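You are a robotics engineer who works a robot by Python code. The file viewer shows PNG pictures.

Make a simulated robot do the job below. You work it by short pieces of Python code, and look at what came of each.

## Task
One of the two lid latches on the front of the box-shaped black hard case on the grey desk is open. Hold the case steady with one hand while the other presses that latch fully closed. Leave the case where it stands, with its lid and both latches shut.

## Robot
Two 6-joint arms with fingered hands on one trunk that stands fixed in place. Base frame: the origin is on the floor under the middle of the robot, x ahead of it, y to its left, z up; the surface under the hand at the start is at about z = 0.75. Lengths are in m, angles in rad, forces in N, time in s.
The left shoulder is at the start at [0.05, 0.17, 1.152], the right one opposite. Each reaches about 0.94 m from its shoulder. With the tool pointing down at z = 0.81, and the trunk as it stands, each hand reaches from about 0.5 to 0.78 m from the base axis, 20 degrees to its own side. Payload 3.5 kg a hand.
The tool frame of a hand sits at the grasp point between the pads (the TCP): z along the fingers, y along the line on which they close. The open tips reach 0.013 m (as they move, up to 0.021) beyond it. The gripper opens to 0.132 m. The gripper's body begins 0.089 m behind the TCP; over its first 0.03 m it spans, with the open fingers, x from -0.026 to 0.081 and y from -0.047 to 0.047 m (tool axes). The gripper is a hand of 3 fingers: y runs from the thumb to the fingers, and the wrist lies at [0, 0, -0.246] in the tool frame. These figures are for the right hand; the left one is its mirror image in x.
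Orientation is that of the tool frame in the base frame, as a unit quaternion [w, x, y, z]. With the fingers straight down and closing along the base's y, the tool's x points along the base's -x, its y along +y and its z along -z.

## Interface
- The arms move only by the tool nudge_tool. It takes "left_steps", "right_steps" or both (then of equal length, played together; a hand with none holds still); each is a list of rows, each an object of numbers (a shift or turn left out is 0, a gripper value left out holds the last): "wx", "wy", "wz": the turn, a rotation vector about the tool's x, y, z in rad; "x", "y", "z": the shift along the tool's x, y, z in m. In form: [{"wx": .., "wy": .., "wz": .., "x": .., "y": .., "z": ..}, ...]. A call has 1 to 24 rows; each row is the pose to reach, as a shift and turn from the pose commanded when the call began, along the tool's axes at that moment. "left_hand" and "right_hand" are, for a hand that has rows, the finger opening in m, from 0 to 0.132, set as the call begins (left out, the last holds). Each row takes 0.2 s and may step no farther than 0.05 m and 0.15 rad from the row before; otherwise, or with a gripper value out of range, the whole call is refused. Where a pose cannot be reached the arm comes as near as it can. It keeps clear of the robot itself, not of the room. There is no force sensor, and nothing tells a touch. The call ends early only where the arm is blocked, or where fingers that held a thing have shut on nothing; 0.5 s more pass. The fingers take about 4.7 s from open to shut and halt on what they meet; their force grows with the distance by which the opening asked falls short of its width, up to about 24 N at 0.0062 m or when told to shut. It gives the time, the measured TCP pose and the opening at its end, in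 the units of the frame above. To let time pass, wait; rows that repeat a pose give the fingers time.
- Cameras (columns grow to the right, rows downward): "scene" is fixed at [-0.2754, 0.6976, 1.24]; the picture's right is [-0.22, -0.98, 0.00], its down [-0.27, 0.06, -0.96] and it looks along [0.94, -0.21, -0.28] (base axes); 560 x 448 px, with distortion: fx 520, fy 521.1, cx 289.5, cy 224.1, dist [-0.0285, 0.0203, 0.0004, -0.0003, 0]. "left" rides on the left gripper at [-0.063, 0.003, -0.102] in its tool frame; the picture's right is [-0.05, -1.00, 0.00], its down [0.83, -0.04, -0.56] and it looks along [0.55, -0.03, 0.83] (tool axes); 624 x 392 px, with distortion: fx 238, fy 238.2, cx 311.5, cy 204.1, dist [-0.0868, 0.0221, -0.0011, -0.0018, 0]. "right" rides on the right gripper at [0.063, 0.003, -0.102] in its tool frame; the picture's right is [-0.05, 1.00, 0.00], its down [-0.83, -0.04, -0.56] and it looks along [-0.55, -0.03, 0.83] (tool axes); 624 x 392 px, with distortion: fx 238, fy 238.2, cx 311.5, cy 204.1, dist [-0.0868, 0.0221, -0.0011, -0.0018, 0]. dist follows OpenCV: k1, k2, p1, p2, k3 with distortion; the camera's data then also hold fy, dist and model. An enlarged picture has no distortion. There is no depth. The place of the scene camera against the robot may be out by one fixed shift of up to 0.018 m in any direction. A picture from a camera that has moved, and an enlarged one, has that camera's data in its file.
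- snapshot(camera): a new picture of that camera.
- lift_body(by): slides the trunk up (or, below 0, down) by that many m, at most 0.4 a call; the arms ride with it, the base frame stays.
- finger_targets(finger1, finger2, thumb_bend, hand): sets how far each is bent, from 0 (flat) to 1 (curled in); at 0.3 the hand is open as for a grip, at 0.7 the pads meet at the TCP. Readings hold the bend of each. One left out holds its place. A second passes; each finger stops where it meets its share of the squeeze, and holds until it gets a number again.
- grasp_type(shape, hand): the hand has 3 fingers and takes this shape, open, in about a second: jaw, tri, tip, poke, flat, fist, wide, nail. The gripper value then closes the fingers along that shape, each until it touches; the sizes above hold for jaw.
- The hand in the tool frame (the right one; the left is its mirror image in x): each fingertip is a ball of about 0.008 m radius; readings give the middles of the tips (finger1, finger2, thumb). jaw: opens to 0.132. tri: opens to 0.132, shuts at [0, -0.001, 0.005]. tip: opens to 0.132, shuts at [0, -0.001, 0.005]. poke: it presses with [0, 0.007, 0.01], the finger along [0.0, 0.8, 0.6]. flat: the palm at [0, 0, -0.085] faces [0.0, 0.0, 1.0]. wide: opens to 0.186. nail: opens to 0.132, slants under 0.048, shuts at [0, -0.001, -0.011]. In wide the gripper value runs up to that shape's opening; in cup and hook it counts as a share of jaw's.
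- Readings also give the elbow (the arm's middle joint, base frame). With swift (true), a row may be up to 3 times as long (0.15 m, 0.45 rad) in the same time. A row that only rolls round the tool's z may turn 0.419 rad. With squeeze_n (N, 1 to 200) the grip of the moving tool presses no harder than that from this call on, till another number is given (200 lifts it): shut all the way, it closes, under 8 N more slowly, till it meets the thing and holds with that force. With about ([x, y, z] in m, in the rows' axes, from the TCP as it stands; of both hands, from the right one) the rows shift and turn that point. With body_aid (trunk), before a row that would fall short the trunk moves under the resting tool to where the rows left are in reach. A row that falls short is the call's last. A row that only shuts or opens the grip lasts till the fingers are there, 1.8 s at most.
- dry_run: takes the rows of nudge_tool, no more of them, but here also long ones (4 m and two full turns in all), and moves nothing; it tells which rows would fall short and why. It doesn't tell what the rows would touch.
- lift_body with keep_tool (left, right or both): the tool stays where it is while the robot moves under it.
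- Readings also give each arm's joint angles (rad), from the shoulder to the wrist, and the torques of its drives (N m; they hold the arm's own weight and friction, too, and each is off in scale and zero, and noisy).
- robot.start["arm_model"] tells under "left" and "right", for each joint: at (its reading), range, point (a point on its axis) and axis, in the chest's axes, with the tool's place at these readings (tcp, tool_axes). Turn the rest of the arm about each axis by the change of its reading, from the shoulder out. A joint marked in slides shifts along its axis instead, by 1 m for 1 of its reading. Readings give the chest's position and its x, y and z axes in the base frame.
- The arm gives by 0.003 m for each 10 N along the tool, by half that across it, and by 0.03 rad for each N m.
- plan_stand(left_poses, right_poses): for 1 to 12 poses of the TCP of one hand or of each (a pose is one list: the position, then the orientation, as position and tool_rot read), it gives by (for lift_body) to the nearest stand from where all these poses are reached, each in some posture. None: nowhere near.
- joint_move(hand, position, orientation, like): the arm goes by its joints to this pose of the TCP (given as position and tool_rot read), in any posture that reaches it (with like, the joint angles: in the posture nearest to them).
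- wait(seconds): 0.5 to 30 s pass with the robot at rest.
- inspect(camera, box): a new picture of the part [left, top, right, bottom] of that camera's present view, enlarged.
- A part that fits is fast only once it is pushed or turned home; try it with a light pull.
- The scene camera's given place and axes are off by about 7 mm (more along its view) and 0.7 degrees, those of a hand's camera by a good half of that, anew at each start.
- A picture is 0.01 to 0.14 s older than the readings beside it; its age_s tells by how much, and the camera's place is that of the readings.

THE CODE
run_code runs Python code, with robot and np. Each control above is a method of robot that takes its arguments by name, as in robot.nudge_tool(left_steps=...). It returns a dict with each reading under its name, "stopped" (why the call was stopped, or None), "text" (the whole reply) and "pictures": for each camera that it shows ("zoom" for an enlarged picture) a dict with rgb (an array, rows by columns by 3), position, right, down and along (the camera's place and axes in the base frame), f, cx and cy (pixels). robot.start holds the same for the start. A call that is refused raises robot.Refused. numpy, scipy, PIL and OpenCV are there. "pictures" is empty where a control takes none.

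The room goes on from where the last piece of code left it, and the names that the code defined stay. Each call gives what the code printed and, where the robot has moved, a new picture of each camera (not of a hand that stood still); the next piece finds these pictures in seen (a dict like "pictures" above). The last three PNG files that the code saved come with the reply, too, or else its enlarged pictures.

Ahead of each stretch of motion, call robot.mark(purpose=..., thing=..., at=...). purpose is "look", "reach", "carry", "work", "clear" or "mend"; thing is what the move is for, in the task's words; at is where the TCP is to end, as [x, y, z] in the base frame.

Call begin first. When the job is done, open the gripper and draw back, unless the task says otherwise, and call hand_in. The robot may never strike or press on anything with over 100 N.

Request:
begin()

```text
The code runs in /workdir/runs/start0.
time: 0.0
left_position: [0.22, 0.6825, 1.0833]
left_tool_rot: [0.0, 0.001, 1.0, -0.002]
left_width: 0.1318
left_shape: jaw
left_bend: [0.3, 0.3, 0.3]
left_fingertips: [[-0.0121, 0.074, 0.0053], [0.0122, 0.0739, 0.0051], [0.0007, -0.0749, 0.0034]]
left_joint angles: [1.25, 1.89, 0.0, 0.148, 0.0, -1.89, 0.321]
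left_joint torques: [0.32, 10.91, 0.15, 8.44, 0.11, -0.01, 0.06]
left_elbow: [0.1898, 0.5929, 1.2969]
right_position: [0.5667, 0.0835, 1.0093]
right_tool_rot: [0.001, 0.001, 1.0, -0.001]
right_width: 0.1319
right_shape: jaw
right_bend: [0.3, 0.3, 0.3]
right_fingertips: [[0.0117, 0.0737, 0.005], [-0.0126, 0.0746, 0.0054], [-0.0002, -0.0748, 0.0037]]
right_joint angles: [-0.456, 1.749, 0.0, 0.164, 0.0, -1.749, -1.115]
right_joint torques: [-0.18, 10.91, -0.6, 3.31, -0.08, -0.1, 0.06]
right_elbow: [0.4764, 0.039, 1.237]
trunk travel left (down, up): [-0.637, 0.073]
chest position: [0.0001, 0.0014, 1.1523]
chest axes: [[1.0, 0.0, 0.0002], [0.0, 1.0, -0.0009], [-0.0002, 0.0009, 1.0]]
at 0 s; pictures: scene, right, left
```

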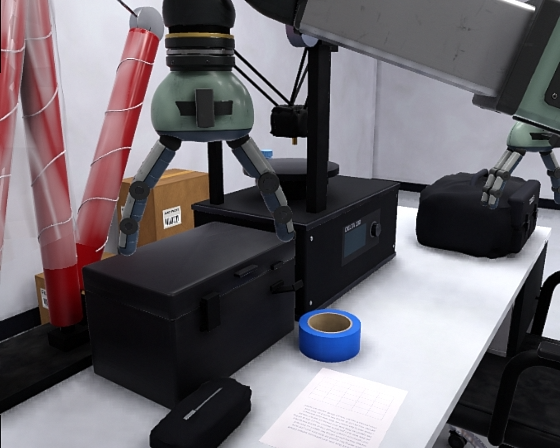

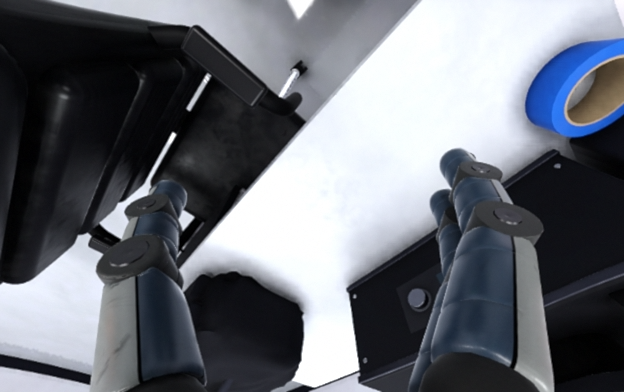

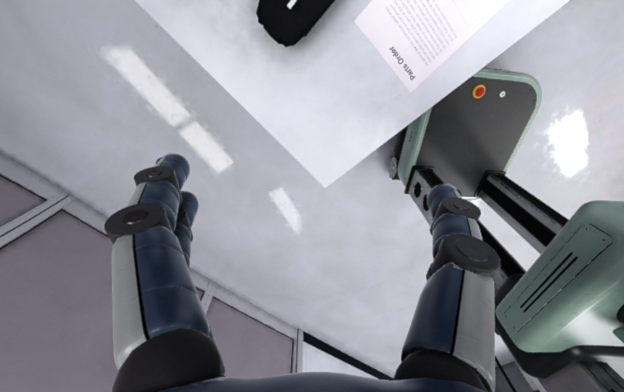

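```python
print(robot.start.keys())
for k,v in robot.start.items():
    if k not in('pictures','text'): print(k,v)
for c,p in robot.start['pictures'].items():
    print(c,{k:v for k,v in p.items() if k!='rgb'})
r=robot.inspect(camera='scene',box=[70,200,330,410])
z1=r['pictures']['zoom']
print({k:v for k,v in z1.items() if k!='rgb'}, z1['rgb'].shape)
r=robot.inspect(camera='scene',box=[225,235,325,315])
z2=r['pictures']['zoom']
r=robot.inspect(camera='scene',box=[170,260,270,340])
z3=r['pictures']['zoom']
```

```text
dict_keys(['stopped', 'text', 'time', 'left_position', 'left_tool_rot', 'left_width', 'left_shape', 'left_bend', 'left_fingertips', 'left_joint angles', 'left_joint torques', 'left_elbow', 'right_position', 'right_tool_rot', 'right_width', 'right_shape', 'right_bend', 'right_fingertips', 'right_joint angles', 'right_joint torques', 'right_elbow', 'trunk travel left (down, up)', 'chest position', 'chest axes', 'pictures', 'arm_model'])
stopped None
time 0.0
left_position [0.22, 0.6825, 1.0833]
left_tool_rot [0.0, 0.001, 1.0, -0.002]
left_width 0.1318
left_shape jaw
left_bend [0.3, 0.3, 0.3]
left_fingertips [[-0.0121, 0.074, 0.0053], [0.0122, 0.0739, 0.0051], [0.0007, -0.0749, 0.0034]]
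left_joint angles [1.25, 1.89, 0.0, 0.148, 0.0, -1.89, 0.321]
left_joint torques [0.32, 10.91, 0.15, 8.44, 0.11, -0.01, 0.06]
left_elbow [0.1898, 0.5929, 1.2969]
right_position [0.5667, 0.0835, 1.0093]
right_tool_rot [0.001, 0.001, 1.0, -0.001]
right_width 0.1319
right_shape jaw
right_bend [0.3, 0.3, 0.3]
right_fingertips [[0.0117, 0.0737, 0.005], [-0.0126, 0.0746, 0.0054], [-0.0002, -0.0748, 0.0037]]
right_joint angles [-0.456, 1.749, 0.0, 0.164, 0.0, -1.749, -1.115]
right_joint torques [-0.18, 10.91, -0.6, 3.31, -0.08, -0.1, 0.06]
right_elbow [0.4764, 0.039, 1.237]
trunk travel left (down, up) [-0.637, 0.073]
chest position [0.0001, 0.0014, 1.1523]
chest axes [[1.0, 0.0, 0.0002], [0.0, 1.0, -0.0009], [-0.0002, 0.0009, 1.0]]
arm_model {'left': {'at': [1.25, 1.89019, 0.00017, 0.14818, 0.0, -1.89019, 0.32079], 'range': [[-1.8675, 1.8675], [0.66323, 2.40855], [0.0, 0.0], [0.0, 0.27925], [-2.86234, 2.86234], [-2.00713, 2.00713], [-3.00197, 3.00197]], 'point': [[0.0502, 0.1691, -0.1292], [0.0502, 0.169, 0.0008], [0.1401, 0.4392, 0.0952], [0.1904, 0.5906, 0.1481], [0.1904, 0.5906, 0.1481], [0.2204, 0.6807, 0.1796], [0.2203, 0.6807, 0.1146]], 'axis': [[0.0002, -0.0009, 1.0], [0.949, -0.3154, -0.0005], [0.0, 0.0, 0.0], [0.2995, 0.9007, 0.3147], [-0.2995, -0.9007, -0.3147], [0.949, -0.3154, -0.0005], [0.0003, -0.0009, 1.0]], 'slides': [False, False, False, True, False, False, False], 'tcp': [0.2203, 0.6809, -0.0667], 'tool_axes': [[-1.0, 0.0, 0.0003], [0.0, 1.0, 0.0009], [-0.0003, 0.0009, -1.0]]}, 'right': {'at': [-0.45483, 1.74865, 0.0, 0.16406, 0.0, -1.74865, -1.11596], 'range': [[-1.8675, 1.8675], [0.66323, 2.40855], [0.0, 0.0], [0.0, 0.27925], [-2.86234, 2.86234], [-2.00713, 2.00713], [-3.00197, 3.00197]], 'point': [[0.0502, -0.1709, -0.1295], [0.0502, -0.171, 0.0005], [0.3155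, -0.0413, 0.0537], [0.4783, 0.0383, 0.0863], [0.4783, 0.0383, 0.0863], [0.5667, 0.0815, 0.104], [0.5667, 0.0816, 0.039]], 'axis': [[-0.0002, 0.0009, -1.0], [0.4394, -0.8983, -0.0009], [0.0, 0.0, 0.0], [0.8842, 0.4323, 0.1772], [0.8842, 0.4323, 0.1772], [0.4394, -0.8983, -0.0008], [-0.0001, 0.0009, -1.0]], 'slides': [False, False, False, True, False, False, False], 'tcp': [0.5667, 0.0817, -0.1423], 'tool_axes': [[-1.0, -0.0001, 0.0001], [-0.0001, 1.0, 0.0009], [-0.0001, 0.0009, -1.0]]}}
scene {'position': array([-0.2754,  0.6976,  1.24  ]), 'right': array([-0.2199, -0.9755,  0.    ]), 'down': array([-0.2748,  0.0619, -0.9595]), 'along': array([ 0.936 , -0.211 , -0.2817]), 'f': 520.0, 'cx': 289.5, 'cy': 224.1, 'fy': 521.1, 'dist': array([-0.0285,  0.0203,  0.0004, -0.0003,  0.    ]), 'model': 'radial', 'age_s': 0.069}
right {'position': array([0.5037, 0.087 , 1.1105]), 'right': array([ 5.340e-02,  9.986e-01, -3.000e-04]), 'down': array([ 0.8306, -0.0443,  0.5551]), 'along': array([ 0.5543, -0.0299, -0.8318]), 'f': 238.0, 'cx': 311.5, 'cy': 204.1, 'fy': 238.2, 'dist': array([-0.0868,  0.0221, -0.0011, -0.0018,  0.    ]), 'model': 'radial', 'age_s': 0.036}
left {'position': array([0.2825, 0.6856, 1.1856]), 'right': array([ 5.180e-02, -9.986e-01,  3.000e-04]), 'down': array([-0.8307, -0.0429,  0.5551]), 'along': array([-0.5543, -0.029 , -0.8318]), 'f': 238.0, 'cx': 311.5, 'cy': 204.1, 'fy': 238.2, 'dist': array([-0.0868,  0.0221, -0.0011, -0.0018,  0.    ]), 'model': 'radial', 'age_s': 0.034}
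{'position': array([-0.2754,  0.6976,  1.24  ]), 'right': array([-0.2199, -0.9755,  0.    ]), 'down': array([-0.2748,  0.0619, -0.9595]), 'along': array([ 0.936 , -0.211 , -0.2817]), 'f': 1098.8, 'cx': 470.3, 'cy': 51.0, 'age_s': 0.069} (445, 560, 3)
at 0 s; pictures: 002_zoom.png, 003_zoom.png, 004_zoom.png
```

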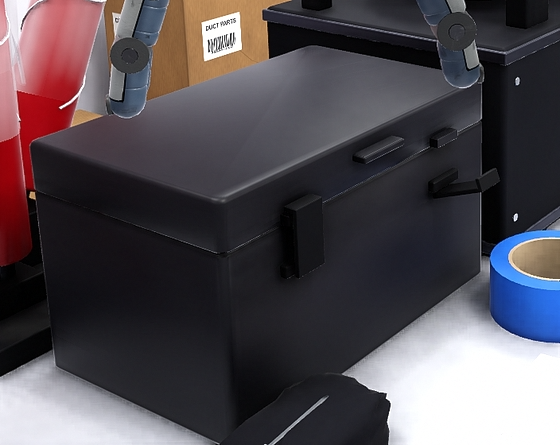

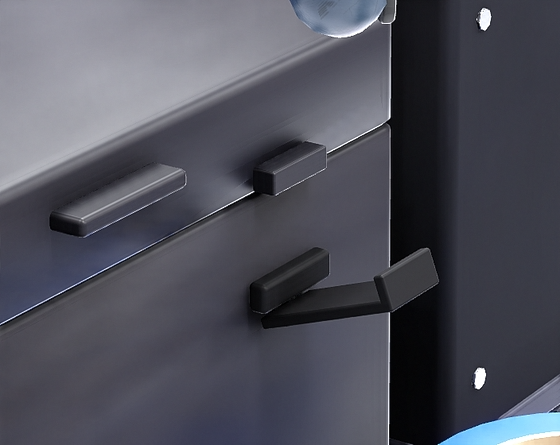

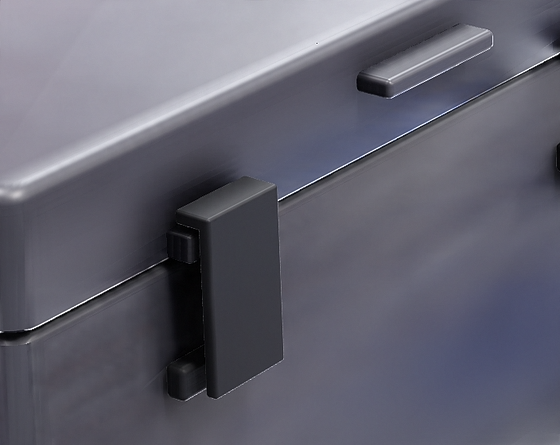

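```python
import cv2
from PIL import Image
from scipy.spatial.transform import Rotation as Rot
def ray(p,u,v):
    if 'dist' in p and p.get('dist') is not None:
        K=np.array([[p['f'],0,p['cx']],[0,p.get('fy',p['f']),p['cy']],[0,0,1]])
        x,y=cv2.undistortPoints(np.array([[[u,v]]],float),K,np.array(p['dist'],float))[0,0]
    else:
        x=(u-p['cx'])/p['f'];y=(v-p['cy'])/p['f']
    d=np.array(p['along'])+x*np.array(p['right'])+y*np.array(p['down'])
    return np.array(p['position']),d/np.linalg.norm(d)
def hitz(p,u,v,z):
    o,d=ray(p,u,v);return o+d*(z-o[2])/d[2]
def hitpl(p,u,v,p0,n):
    o,d=ray(p,u,v);return o+d*np.dot(p0-o,n)/np.dot(d,n)
def proj(p,X):
    X=np.array(X,float)-p['position'];z=X@p['along'];x=X@p['right']/z;y=X@p['down']/z
    if 'dist' in p:
        k1,k2,p1,p2,k3=p['dist'];r2=x*x+y*y;s=1+k1*r2+k2*r2*r2+k3*r2**3
        x,y=x*s+2*p1*x*y+p2*(r2+2*x*x),y*s+p1*(r2+2*y*y)+2*p2*x*y
    return np.array([p['cx']+p['f']*x,p['cy']+p.get('fy',p['f'])*y])
def tri(rs):
    A=np.zeros((3,3));b=np.zeros(3)
    for o,d in rs:
        M=np.eye(3)-np.outer(d,d);A+=M;b+=M@o
    X=np.linalg.solve(A,b)
    return X,[np.linalg.norm(np.cross(X-o,d)) for o,d in rs]
def save(p,name,s=2,gamma=0.6):
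    a=p['rgb'] if isinstance(p,dict) else p
    a=(255*(a/255.)**gamma).astype(np.uint8)
    Image.fromarray(a).resize((int(a.shape[1]*s),int(a.shape[0]*s)),Image.BICUBIC).save(name)
np.set_printoptions(precision=4,suppress=True)
S0=robot.start['pictures']['scene'];L0=robot.start['pictures']['left'];R0=robot.start['pictures']['right']
save(S0,'s.png',2,0.7);save(L0,'l.png',2,1.3);save(R0,'r.png',2,0.7)
```

```text
at 0 s; pictures: s.png, l.png, r.png
```

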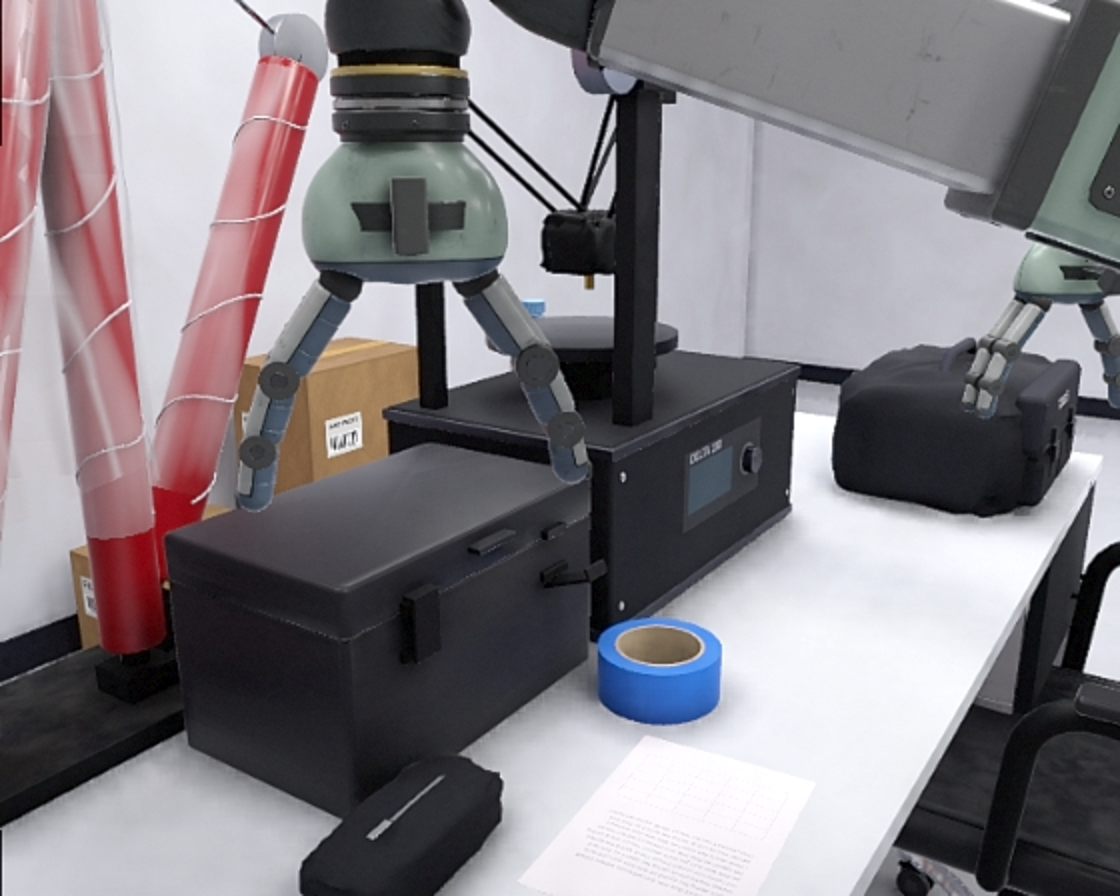

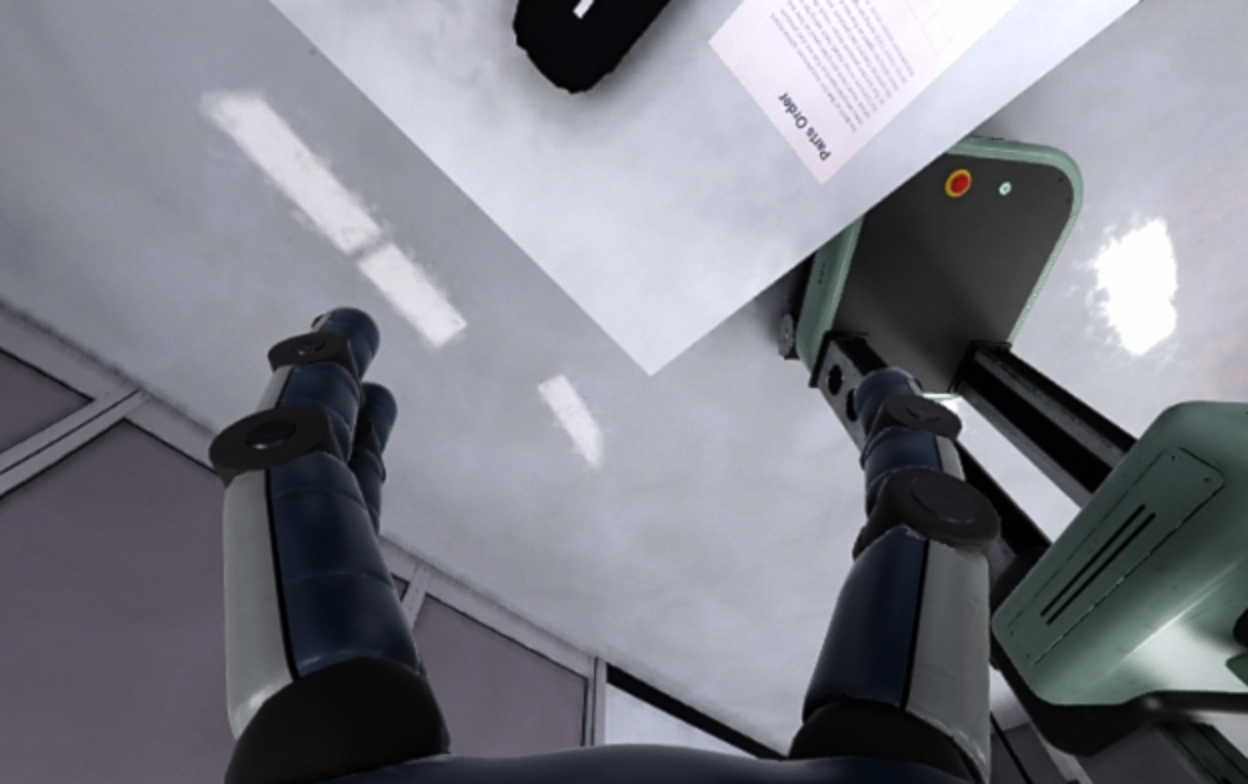

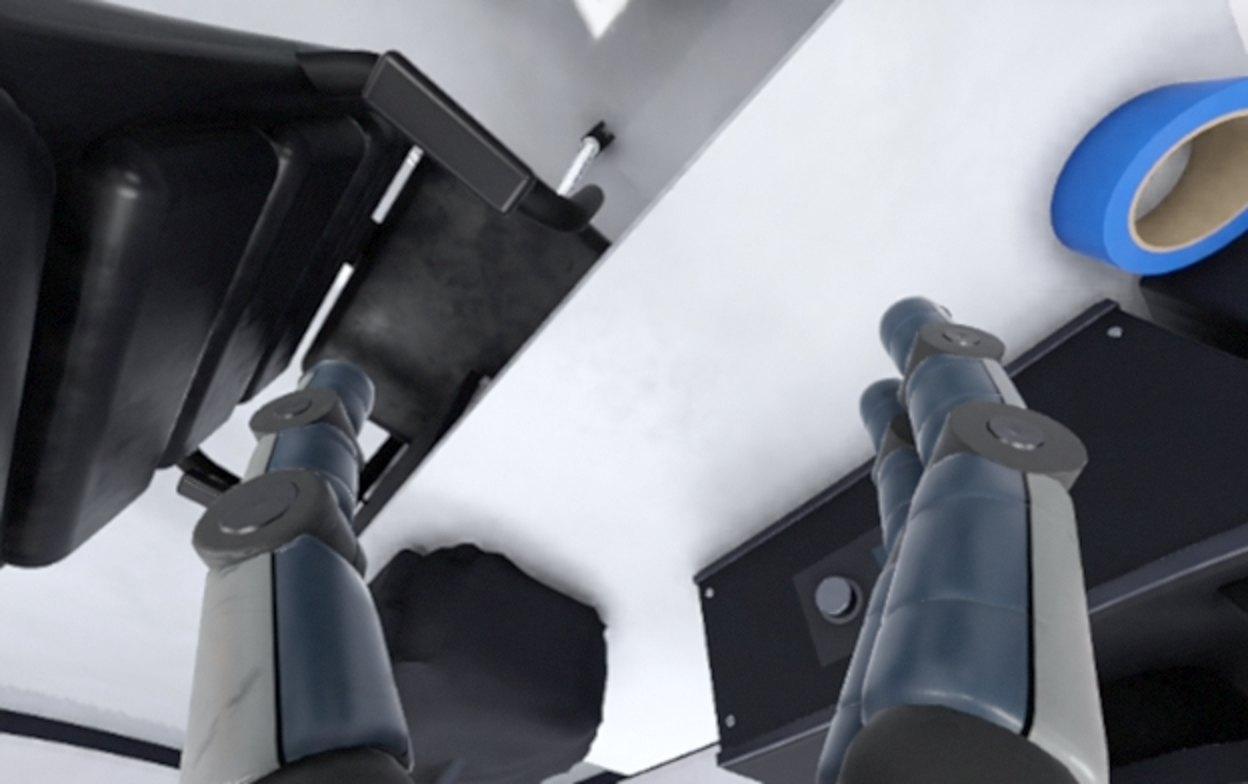

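```python
h=lambda u,v:((u+.5)/2-.5,(v+.5)/2-.5)
for n,a,P,b in [('screw1',(622,606),R0,(1115,332)),('screw2',(788,493),R0,(709,593)),('knob',(756,460),R0,(834,596)),('paper',(519,878),L0,(709,42)),('casecorner',(588,657),R0,(1140,283))]:
    print(n,tri([ray(S0,*h(*a)),ray(P,*h(*b))]), hitz(S0,*h(*a),.75),hitz(P,*h(*b),.75))
def Rq(q): return Rot.from_quat([q[1],q[2],q[3],q[0]]).as_matrix()
st=robot.start
for s in('left','right'):
    for t in st[s+'_fingertips']:
        X=np.array(st[s+'_position'])+Rq(st[s+'_tool_rot'])@t
        print(s,X,proj(S0,X)*2+.5, proj(st['pictures'][s],X)*2+.5)
for n,a in [('BL',(56,367)),('FR',(481,271)),('near',(229,448))]:
    print(n,hitz(z1,*a,.75))
print('desk corner',hitz(L0,*h(650,376),.75),hitz(L0,*h(272,0),.75),hitz(L0,*h(1140,0),.75), hitz(R0,*h(840,0),.75),hitz(R0,*h(490,380),.75))
print('tape',hitz(S0,*h(659,644),.798),hitz(S0,*h(659,724),.75))
```

```text
screw1 (array([0.6558, 0.4475, 0.7983]), [np.float64(0.006980998612325301), np.float64(0.006980998612325367)]) [0.7417 0.4202 0.75  ] [0.6864 0.5141 0.75  ]
screw2 (array([0.9314, 0.149 , 0.8063]), [np.float64(0.008932336509748095), np.float64(0.008932336509748059)]) [1.0618 0.0835 0.75  ] [1.0276 0.1666 0.75  ]
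knob (array([0.8357, 0.2343, 0.8838]), [np.float64(0.006277659596930186), np.float64(0.006277659596929894)]) [1.2271 0.0668 0.75  ] [1.0486 0.3302 0.75  ]
paper (array([0.3253, 0.6141, 0.7511]), [np.float64(0.008938311827936052), np.float64(0.008938311827936318)]) [0.3278 0.6048 0.75  ] [0.3256 0.623  0.75  ]
casecorner (array([0.6315, 0.4893, 0.7599]), [np.float64(0.008405438172934168), np.float64(0.008405438172934277)]) [0.6342 0.4839 0.75  ] [0.6419 0.5121 0.75  ]
left [0.2322 0.7565 1.0777] [234.6401 489.3528] [330.1739 323.8226]
left [0.2079 0.7564 1.0779] [230.0062 505.1279] [354.3909 405.3188]
left [0.2192 0.6076 1.0802] [538.1584 472.1479] [898.5392 399.1425]
right [0.5552 0.1572 1.0041] [952.1511 410.4107] [914.4709 330.8078]
right [0.5795 0.1581 1.0038] [937.0983 404.6246] [892.801  410.4483]
right [0.5668 0.0087 1.0057] [1082.8997  397.7019] [344.5657 399.928 ]
BL [0.5505 0.851  0.75  ]
FR [0.6335 0.4824 0.75  ]
near [0.4147 0.7176 0.75  ]
desk corner [0.035  0.6447 0.75  ] [0.3387 0.9462 0.75  ] [0.3741 0.3057 0.75  ] [0.4546 0.2214 0.75  ] [ 0.7074 -0.0417  0.75  ]
tape [0.5553 0.4352 0.798 ] [0.499  0.4512 0.75  ]
at 0 s; pictures: none, as the robot has not moved
```

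```python
def zoom(cam,box):
    return robot.inspect(camera=cam,box=box)['pictures']['zoom']
za=zoom('scene',[100,215,160,263]);zb=zoom('scene',[255,200,315,248]);zc=zoom('scene',[475,155,560,223])
save(za,'a.png',1.5,.8);save(zb,'b.png',1.5,.8);save(zc,'c.png',1.5,.8)
for s in('left','right'):
    for t in st[s+'_fingertips']:
        X=np.array(st[s+'_position'])+Rq(st[s+'_tool_rot'])@t
        print(s,X,[proj(z,X)*1.5 for z in(za,zb,zc)])
print(za['f'],zb['f'],zc['f'])
```

```text
left [0.2322 0.7565 1.0777] [array([239.151 , 409.5258]), array([-1928.6871,   618.4091]), array([-3495.3434,   875.4567])]
left [0.2079 0.7564 1.0779] [array([206.6007, 519.4046]), array([-1961.2988,   728.495 ]), array([-3518.1072,   952.2994])]
left [0.2192 0.6076 1.0802] [array([2357.8238,  289.5928]), array([193.9811, 498.2499]), array([-2013.6688,   791.5827])]
right [0.5552 0.1572 1.0041] [array([5248.812 , -140.5168]), array([3090.4214,   67.3292]), array([  8.1178, 490.7894])]
right [0.5795 0.1581 1.0038] [array([5143.0576, -180.7464]), array([2984.4675,   27.0237]), array([-65.8406, 462.6552])]
right [0.5668 0.0087 1.0057] [array([6170.7223, -230.2668]), array([4014.0703,  -22.5901]), array([652.8475, 428.0235])]
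4825.4 4834.5 3374.6
at 0 s; pictures: a.png, b.png, c.png
```

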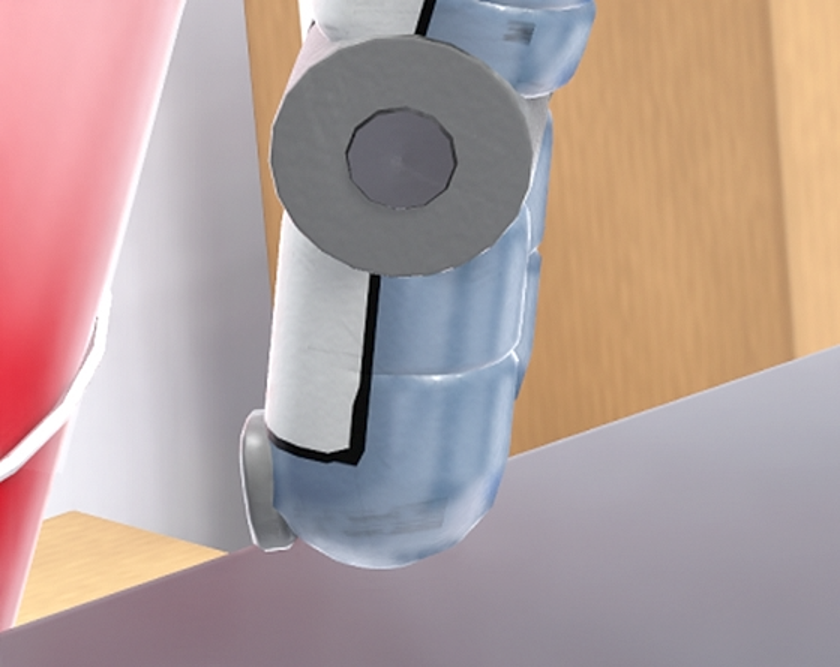

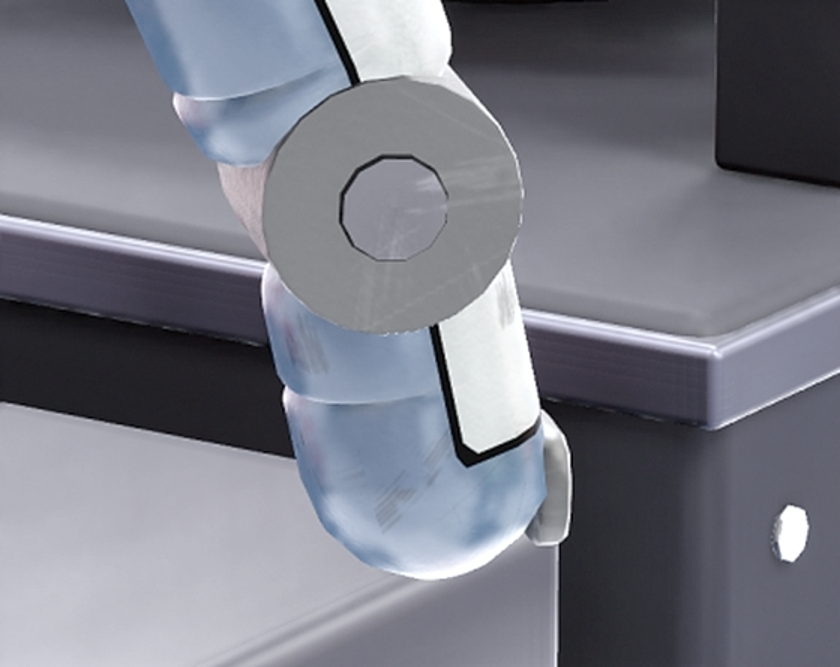

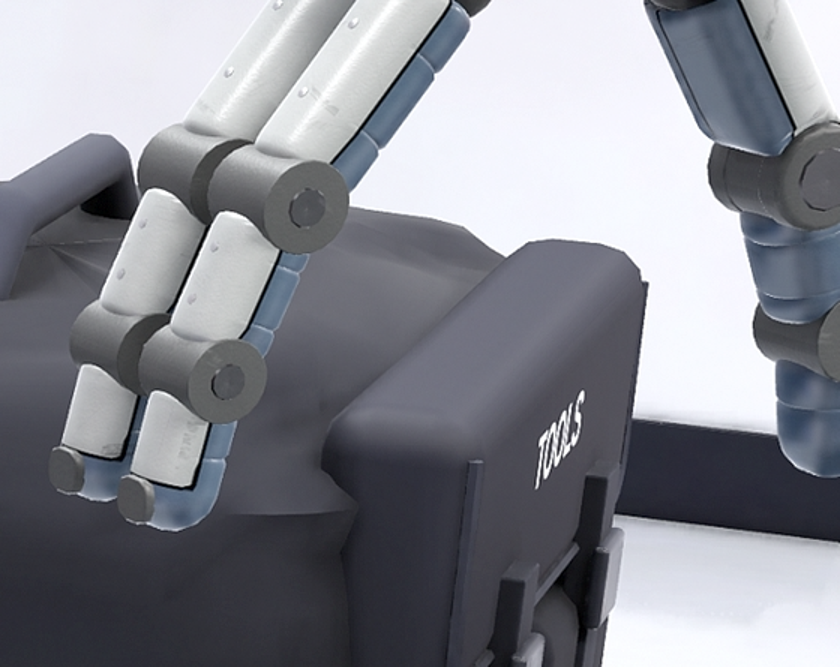

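```python
from scipy.optimize import least_squares
def corr(p,x):
    R=Rot.from_rotvec(x[3:6]).as_matrix();q=dict(p)
    q['position']=np.array(p['position'])+x[:3]
    for k in('right','down','along'):q[k]=R@np.array(p[k])
    return q
def tipw(r,s,i): return np.array(r[s+'_position'])+Rq(r[s+'_tool_rot'])@r[s+'_fingertips'][i]
obs=[(za,tipw(st,'left',1),(388,450)),(zb,tipw(st,'left',2),(422,460)),(zc,tipw(st,'right',0),(170,485)),(zc,tipw(st,'right',1),(100,458)),(zc,tipw(st,'right',2),(820,435))]
pairs=[((622,606),'R',(1115,332)),((788,493),'R',(709,593)),((756,460),'R',(834,596)),((519,878),'L',(709,42))]
def res(x):
    r=[]
    for z,X,uv in obs:
        o,d=ray(corr(z,x[:6]),uv[0]/1.5,uv[1]/1.5); r+=list(np.cross(X-o,d)/.0012)
    for a,c,b in pairs:
        P=corr(R0,x[6:12]) if c=='R' else corr(L0,x[12:18])
        o1,d1=ray(corr(S0,x[:6]),*h(*a));o2,d2=ray(P,*h(*b));n=np.cross(d1,d2);n/=np.linalg.norm(n)
        r.append((o1-o2)@n/.0015)
    r+=list(x[:3]/.01)+list(x[3:6]/.009)+list(x[6:9]/.003)+list(x[9:12]/.006)+list(x[12:15]/.003)+list(x[15:18]/.006)
    return np.array(r)
sol=least_squares(res,np.zeros(18));xs=sol.x[:6];print(sol.x,sol.fun)
Sc=corr(S0,xs)
for a,c,b in pairs:
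    P=corr(R0,sol.x[6:12]) if c=='R' else corr(L0,sol.x[12:18])
    print(tri([ray(Sc,*h(*a)),ray(P,*h(*b))]))
zA=zoom('scene',[72,250,200,420]);zB=zoom('scene',[180,210,320,345]);zC=zoom('scene',[262,250,312,300])
save(zA,'a.png',2,.6);save(zB,'b.png',2,.6);save(zC,'c.png',2,.6)
```

```text
[ 0.013   0.0067 -0.0075 -0.004  -0.0005  0.0162 -0.0003 -0.0003 -0.0003
 -0.0015  0.0001  0.0007 -0.     -0.0011  0.0002 -0.0019  0.     -0.0002] [ 0.1796 -0.4376  0.3991  0.0915  0.3343  0.077  -0.3159 -0.415  -0.1368
 -0.4333 -0.1559 -1.2227  0.7158  0.5481  0.9362 -0.2226 -0.0224  0.1656
 -0.1825  1.2953  0.6729 -0.7507 -0.4482 -0.0585  1.7975 -0.0978 -0.1024
 -0.093  -0.2541  0.0222  0.1205 -0.0089 -0.3612  0.0518 -0.3159  0.0032
 -0.0317]
(array([0.6653, 0.4657, 0.7892]), [np.float64(0.00016692232429414385), np.float64(0.00016692232429435419)])
(array([0.9753, 0.1583, 0.7852]), [np.float64(1.6827884706458924e-05), np.float64(1.6827884706552724e-05)])
(array([0.8683, 0.2495, 0.8686]), [np.float64(0.00012419548881108277), np.float64(0.00012419548881085392)])
(array([0.3249, 0.6219, 0.7574]), [np.float64(0.00013686501764191046), np.float64(0.00013686501764165199)])
at 0 s; pictures: a.png, b.png, c.png
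```

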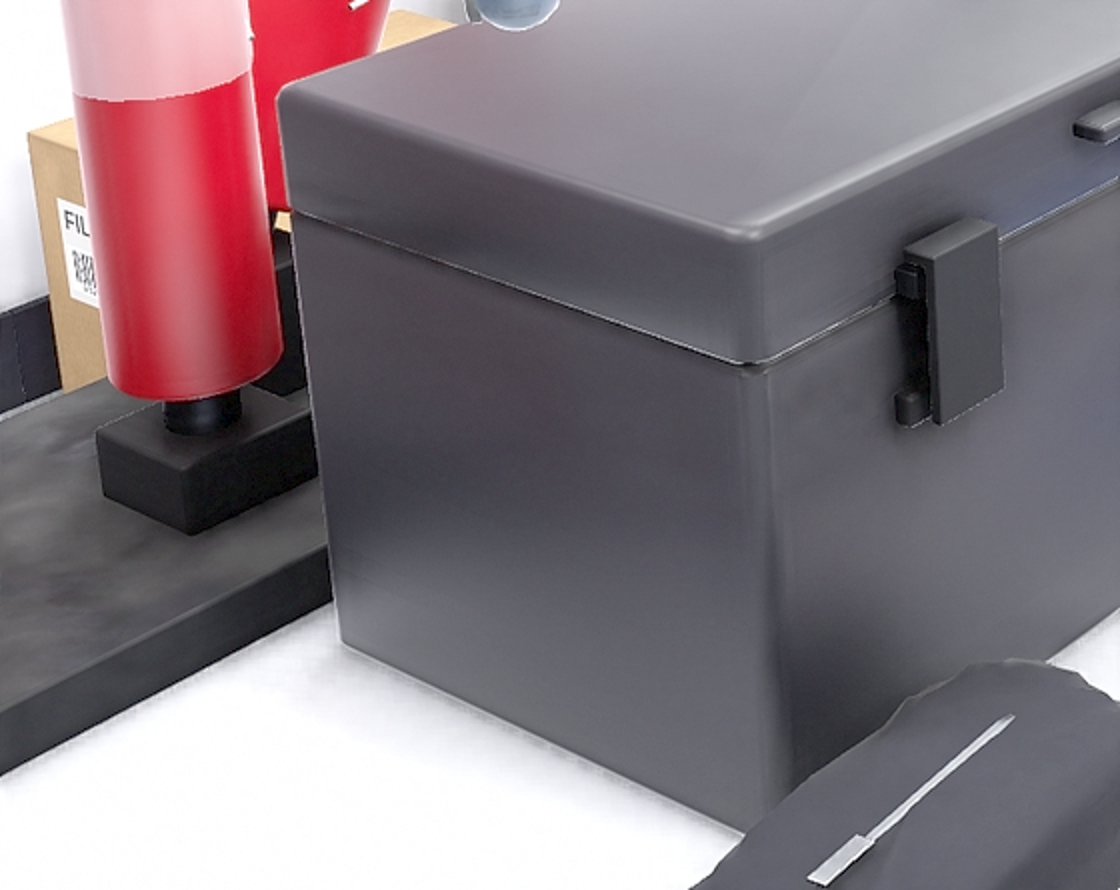

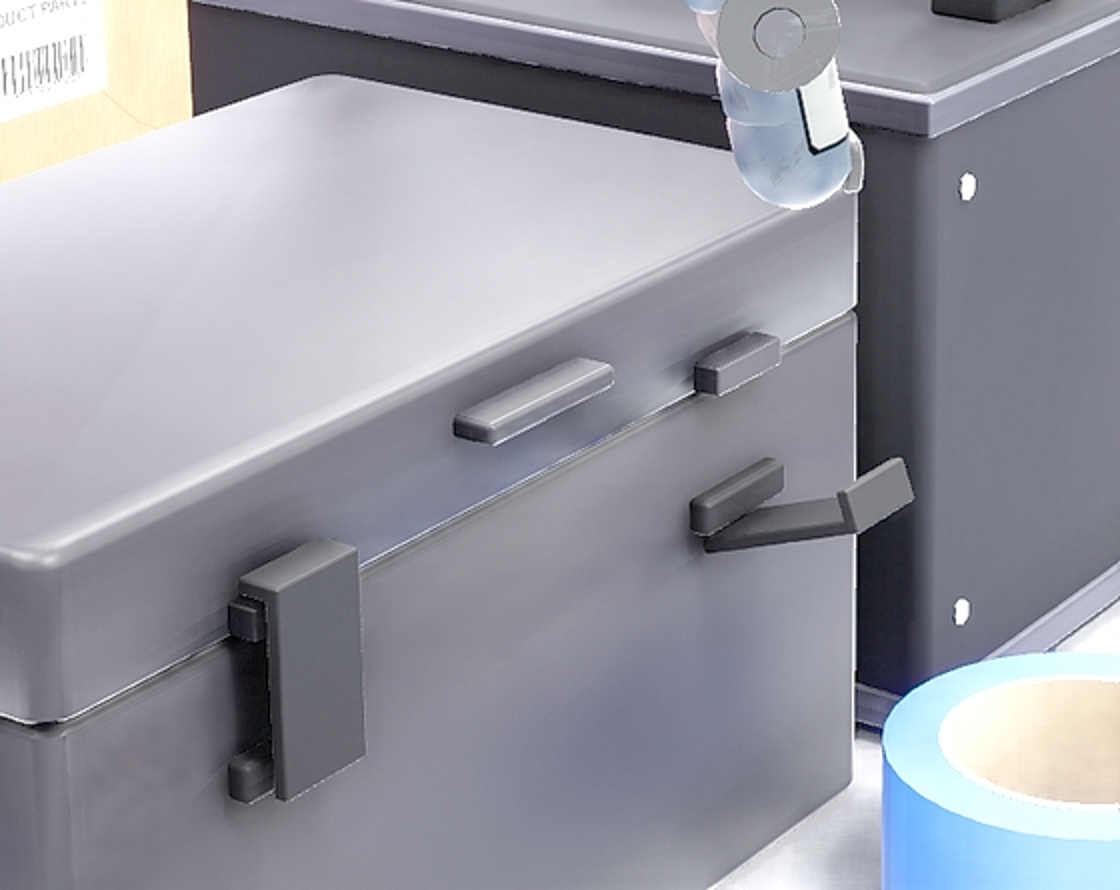

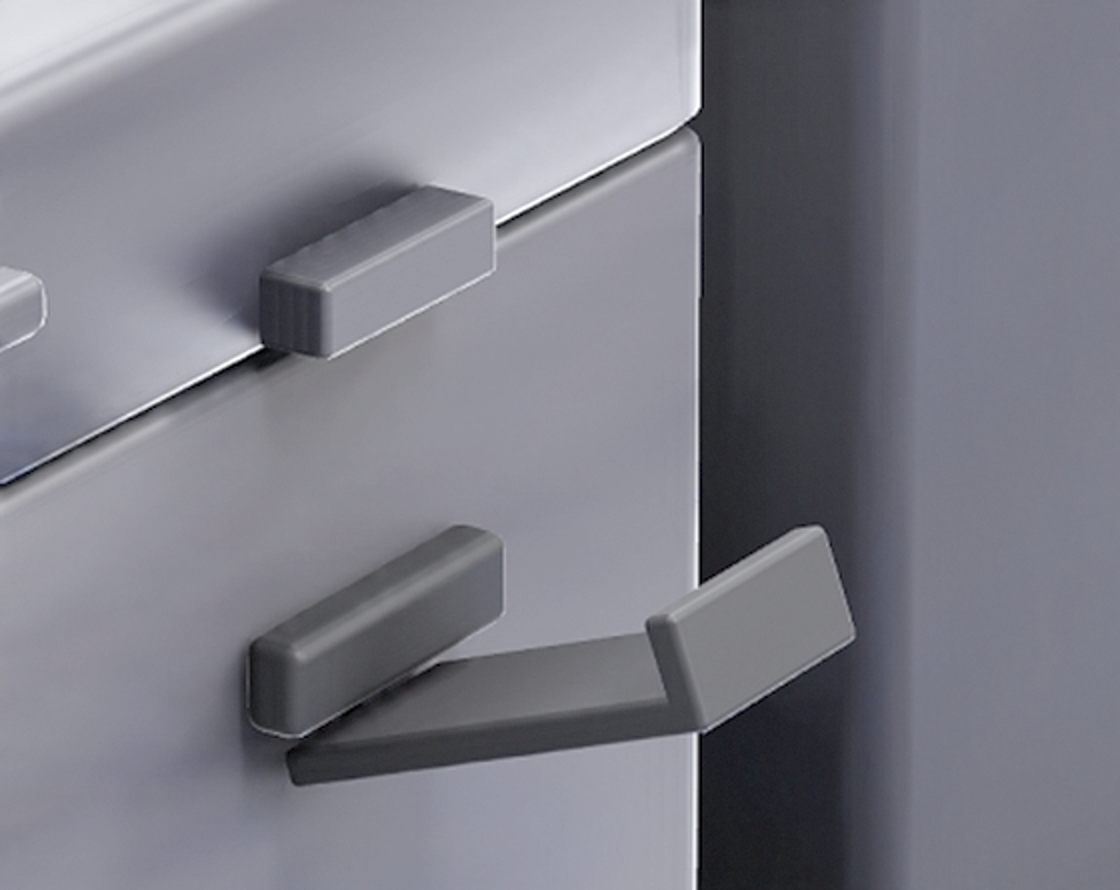

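```python
A,B,C=corr(zA,xs),corr(zB,xs),corr(zC,xs)
def frame(p):
    O=np.array([p[0],p[1],0]);u=np.array([np.cos(p[2]),np.sin(p[2]),0]);n=np.array([u[1],-u[0],0]);return O,u,n
Z=np.array([0,0,1.])
def fitbox(zt):
    def res(p):
        O,u,n=frame(p);L,D,H,Hs=p[3:7]
        P=lambda a,b,z:O+a*u+b*n+z*Z
        e=.0015
        ob=[(A,P(e,-D+e,zt),(341,644)),(A,P(e,-D+e,Hs),(289,210)),(A,P(e,-D+e,H-e),(277,88)),(A,P(e,-e,Hs),(755,368)),(A,P(e,-e,H-e),(748,233)),
            (B,P(L-e,-e,zt),(853,783)),(B,P(L-e,-e,Hs),(858,310)),(B,P(L-e,-D+e,H-e),(330,73)),(B,P(e,-e,Hs),(45,727))]
        r=[]
        for c,X,uv in ob:r+=list(proj(c,X)*2-uv)
        def line(c,X1,X2,uv):
            a,b=proj(c,X1)*2,proj(c,X2)*2;d=(b-a)/np.linalg.norm(b-a);w=np.array(uv)-a;return d[0]*w[1]-d[1]*w[0]
        r+=[line(A,P(0,0,zt),P(0,-D,zt),(742,836)),line(A,P(0,0,zt),P(L,0,zt),(1050,660)),line(B,P(0,0,zt),P(L,0,zt),(710,888)),line(B,P(L-e,0,H-e/2),P(L-e,-D,H-e/2),(728,151)),line(B,P(0,-D+e,H-e/2),P(L,-D+e,H-e/2),(0,184))]
        return r
    return least_squares(res,[.42,.73,-.8,.32,.19,.95,.91])
for zt in(.745,.755,.75):
    s=fitbox(zt);print(zt,s.x,np.round(s.fun,1))
bp=s.x;O,U,N=frame(bp)
loc=lambda X:np.array([(X-O)@U,(X-O)@N,X[2]])
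W=lambda a,b,z:O+a*U+b*N+z*Z
print(O,U,N)
k0=hitpl(C,261/2,272/2,O,N);print('keeper near top root',loc(k0),'bot',loc(hitpl(C,261/2,345/2,O,N)),'far top root',loc(hitpl(C,425/2,184/2,O,N)))
print('keeper out',loc(hitpl(C,328/2,288/2,k0,U)),loc(hitpl(C,328/2,360/2,k0,U)))
b0=hitpl(C,248/2,643/2,O,N);print('base',loc(b0),loc(hitpl(C,248/2,725/2,O,N)),loc(hitpl(C,458/2,524/2,O,N)),loc(hitpl(C,295/2,740/2,b0,U)))
for du in(.002,.003,.004):
    pl=k0+du*U
    print(du,[loc(hitpl(C,a/2,b/2,pl,U)) for a,b in[(284,752),(295,787),(702,733),(668,615),(645,620)]], loc(hitpl(C,858/2,635/2,hitpl(C,702/2,733/2,pl,U),N)))
k1=hitpl(B,229/2,602/2,O,N);print('closed keeper',loc(k1))
for du in(.002,.003,.004):
    pl=k1+du*U
    print(du,[loc(hitpl(B,a/2,b/2,pl,U)) for a,b in[(276,797),(286,801),(278,588),(240,578)]], loc(hitpl(B,367/2,752/2,hitpl(B,286/2,801/2,pl,U),N)))
print('tape',loc(hitz(Sc,*h(659,644),.798)),hitz(Sc,*h(659,644),.798),loc(hitz(Sc,*h(659,724),.75)))
print('printer front bottom',loc(hitz(Sc,*h(792,512),.75)),loc(hitz(Sc,*h(655,617),.75)))
pc=hitz(Sc,*h(608,648),.75);print(loc(pc),pc, 'top',loc(hitpl(Sc,*h(610,447),pc,N)))
c=hitz(Sc,*h(633,425),hitpl(Sc,*h(610,447),pc,N)[2]);print('column',c,loc(c))
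c=hitz(Sc,*h(433,408),hitpl(Sc,*h(610,447),pc,N)[2]);print('column2',c,loc(c))
print('shoulders',loc(np.array([.05,.17,1.152])),loc(np.array([.05,-.17,1.152])))
print('hands',loc(np.array(st['left_position'])),loc(np.array(st['right_position'])))
```

```text
0.745 [ 0.4178  0.7288 -0.7827  0.3228  0.1998  0.937   0.8967] [ 0.9 -2.9  2.7 -3.1  1.   0.6 -2.   1.2 -3.7  3.4 -0.8 -1.  -2.5 -4.
 -1.  -1.2  3.1  4.   0.5 -1.5 -2.3 -1.7  1.3]
0.755 [ 0.4038  0.7283 -0.7827  0.3162  0.1958  0.9431  0.9036] [ 0.9 -2.9  2.7 -3.1  1.   0.6 -2.   1.2 -3.7  3.5 -0.9 -1.1 -2.5 -4.
 -1.  -1.2  3.1  4.   0.5 -1.5 -2.3 -1.7  1.3]
0.75 [ 0.4108  0.7285 -0.7827  0.3195  0.1978  0.94    0.9001] [ 0.9 -2.9  2.7 -3.1  1.   0.6 -2.   1.2 -3.7  3.4 -0.8 -1.1 -2.5 -4.
 -1.  -1.2  3.1  4.   0.5 -1.5 -2.3 -1.7  1.3]
[0.4108 0.7285 0.    ] [ 0.709  -0.7052  0.    ] [-0.7052 -0.709   0.    ]
keeper near top root [0.236  0.     0.9087] bot [0.2359 0.     0.9011] far top root [ 0.2646 -0.      0.9091]
keeper out [0.236  0.008  0.9087] [0.236  0.0079 0.9012]
base [0.2333 0.     0.8705] [0.2332 0.     0.8618] [ 0.2705 -0.      0.8704] [0.2333 0.0056 0.8615]
0.002 [array([0.238 , 0.001 , 0.8574]), array([0.238 , 0.0023, 0.8539]), array([0.238 , 0.0502, 0.8713]), array([0.238 , 0.0462, 0.8826]), array([0.238 , 0.0436, 0.8815])] [0.2667 0.0502 0.8713]
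0.003 [array([0.239 , 0.0003, 0.8568]), array([0.239 , 0.0016, 0.8534]), array([0.239 , 0.0496, 0.8708]), array([0.239 , 0.0456, 0.8821]), array([0.239, 0.043, 0.881])] [0.2677 0.0496 0.8708]
0.004 [array([ 0.24  , -0.0004,  0.8563]), array([0.24  , 0.0009, 0.8528]), array([0.24  , 0.0489, 0.8703]), array([0.24  , 0.0449, 0.8816]), array([0.24  , 0.0423, 0.8805])] [0.2688 0.0489 0.8703]
closed keeper [0.0562 0.     0.9091]
0.002 [array([0.0582, 0.0096, 0.8629]), array([0.0582, 0.0126, 0.8628]), array([0.0582, 0.013 , 0.915 ]), array([0.0582, 0.0018, 0.9146])] [0.0861 0.0126 0.863 ]
0.003 [array([0.0592, 0.0087, 0.8622]), array([0.0592, 0.0116, 0.8621]), array([0.0592, 0.012 , 0.9144]), array([0.0592, 0.0008, 0.914 ])] [0.0872 0.0116 0.8623]
0.004 [array([0.0602, 0.0077, 0.8615]), array([0.0602, 0.0107, 0.8614]), array([0.0602, 0.0111, 0.9138]), array([ 0.0602, -0.0001,  0.9134])] [0.0882 0.0107 0.8616]
tape [0.2981 0.0864 0.798 ] [0.5612 0.4571 0.798 ] [0.249  0.1149 0.75  ]
printer front bottom [0.8282 0.0038 0.75  ] [0.4344 0.0077 0.75  ]
[0.346  0.0032 0.75  ] [0.6539 0.4822 0.75  ] top [0.345  0.0032 0.9593]
column [0.7266 0.4415 0.9593] [ 0.4264 -0.0192  0.9593]
column2 [0.8364 0.6358 0.9593] [ 0.3672 -0.2344  0.9593]
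shoulders [0.1381 0.6504 1.152 ] [0.3779 0.8915 1.152 ]
hands [-0.1028  0.1672  1.0833] [0.5654 0.3474 1.0093]
at 0 s; pictures: none, as the robot has not moved
```

```python
robot.mark(purpose='reach',thing='open latch of the black hard case',at=[float(v) for v in W(.25,.045,.85)])
r=robot.grasp_type(shape='poke',hand='right');print(r['text'])
zc2=zoom('scene',[460,120,560,225])
```

```text
time: 1.6
left_position: [0.2196, 0.6825, 1.0831]
left_tool_rot: [0.0, 0.001, 1.0, -0.002]
left_width: 0.1318
left_shape: jaw
left_bend: [0.3, 0.3, 0.3]
left_fingertips: [[-0.0121, 0.074, 0.0053], [0.0122, 0.0739, 0.0051], [0.0007, -0.0749, 0.0034]]
left_joint angles: [1.251, 1.89, 0.0, 0.148, 0.0, -1.89, 0.319]
left_joint torques: [0.39, 10.88, 0.2, 8.55, 0.15, -0.01, 0.05]
left_elbow: [0.1898, 0.5929, 1.2969]
right_position: [0.5663, 0.0834, 1.0097]
right_tool_rot: [0.001, 0.001, 1.0, -0.001]
right_width: 0.0
right_shape: poke
right_bend: [0.73, 0.73, 1.0]
right_fingertips: [[0.0118, 0.0148, -0.0176], [-0.0119, 0.0147, -0.0183], [0.0001, 0.0242, -0.0134]]
right_joint angles: [-0.456, 1.749, 0.0, 0.164, -0.002, -1.749, -1.115]
right_joint torques: [0.31, 10.88, -0.46, 3.01, -0.01, -0.07, 0.07]
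right_elbow: [0.4764, 0.039, 1.237]
trunk travel left (down, up): [-0.637, 0.073]
chest position: [0.0001, 0.0014, 1.1523]
chest axes: [[1.0, 0.0, 0.0002], [0.0, 1.0, -0.0009], [-0.0002, 0.0009, 1.0]]
at 2 s; pictures: scene, right, 012_zoom.png
```

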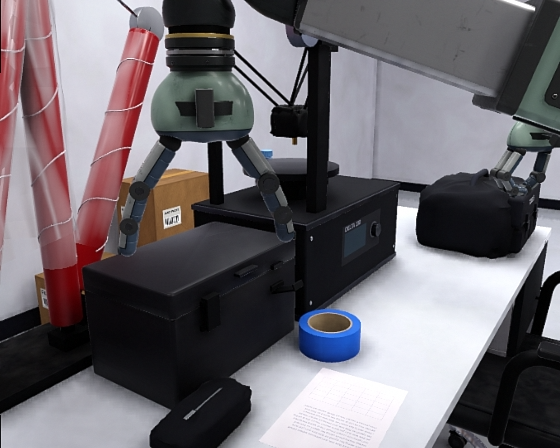

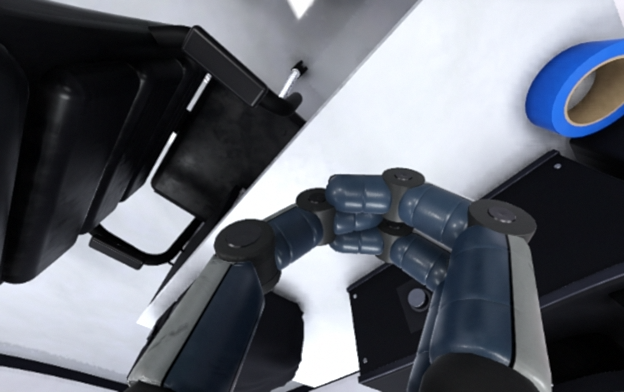

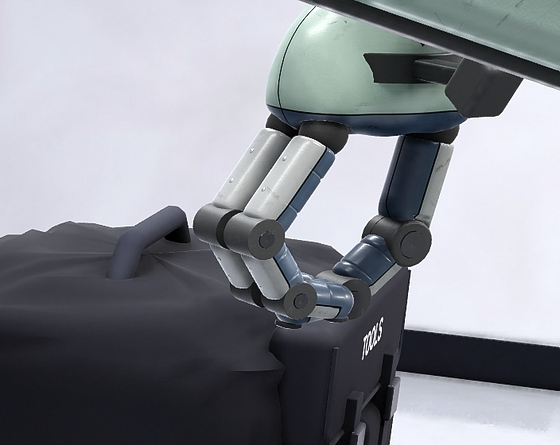

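```python
r=robot.snapshot(camera='right');print(r['text']);print(r.keys())
zz=zoom('right',[200,130,560,330]);zc2=zoom('scene',[485,155,545,205])
```

```text
taken
dict_keys(['stopped', 'text', 'taken', 'pictures'])
at 2 s; pictures: 015_zoom.png, 016_zoom.png
```

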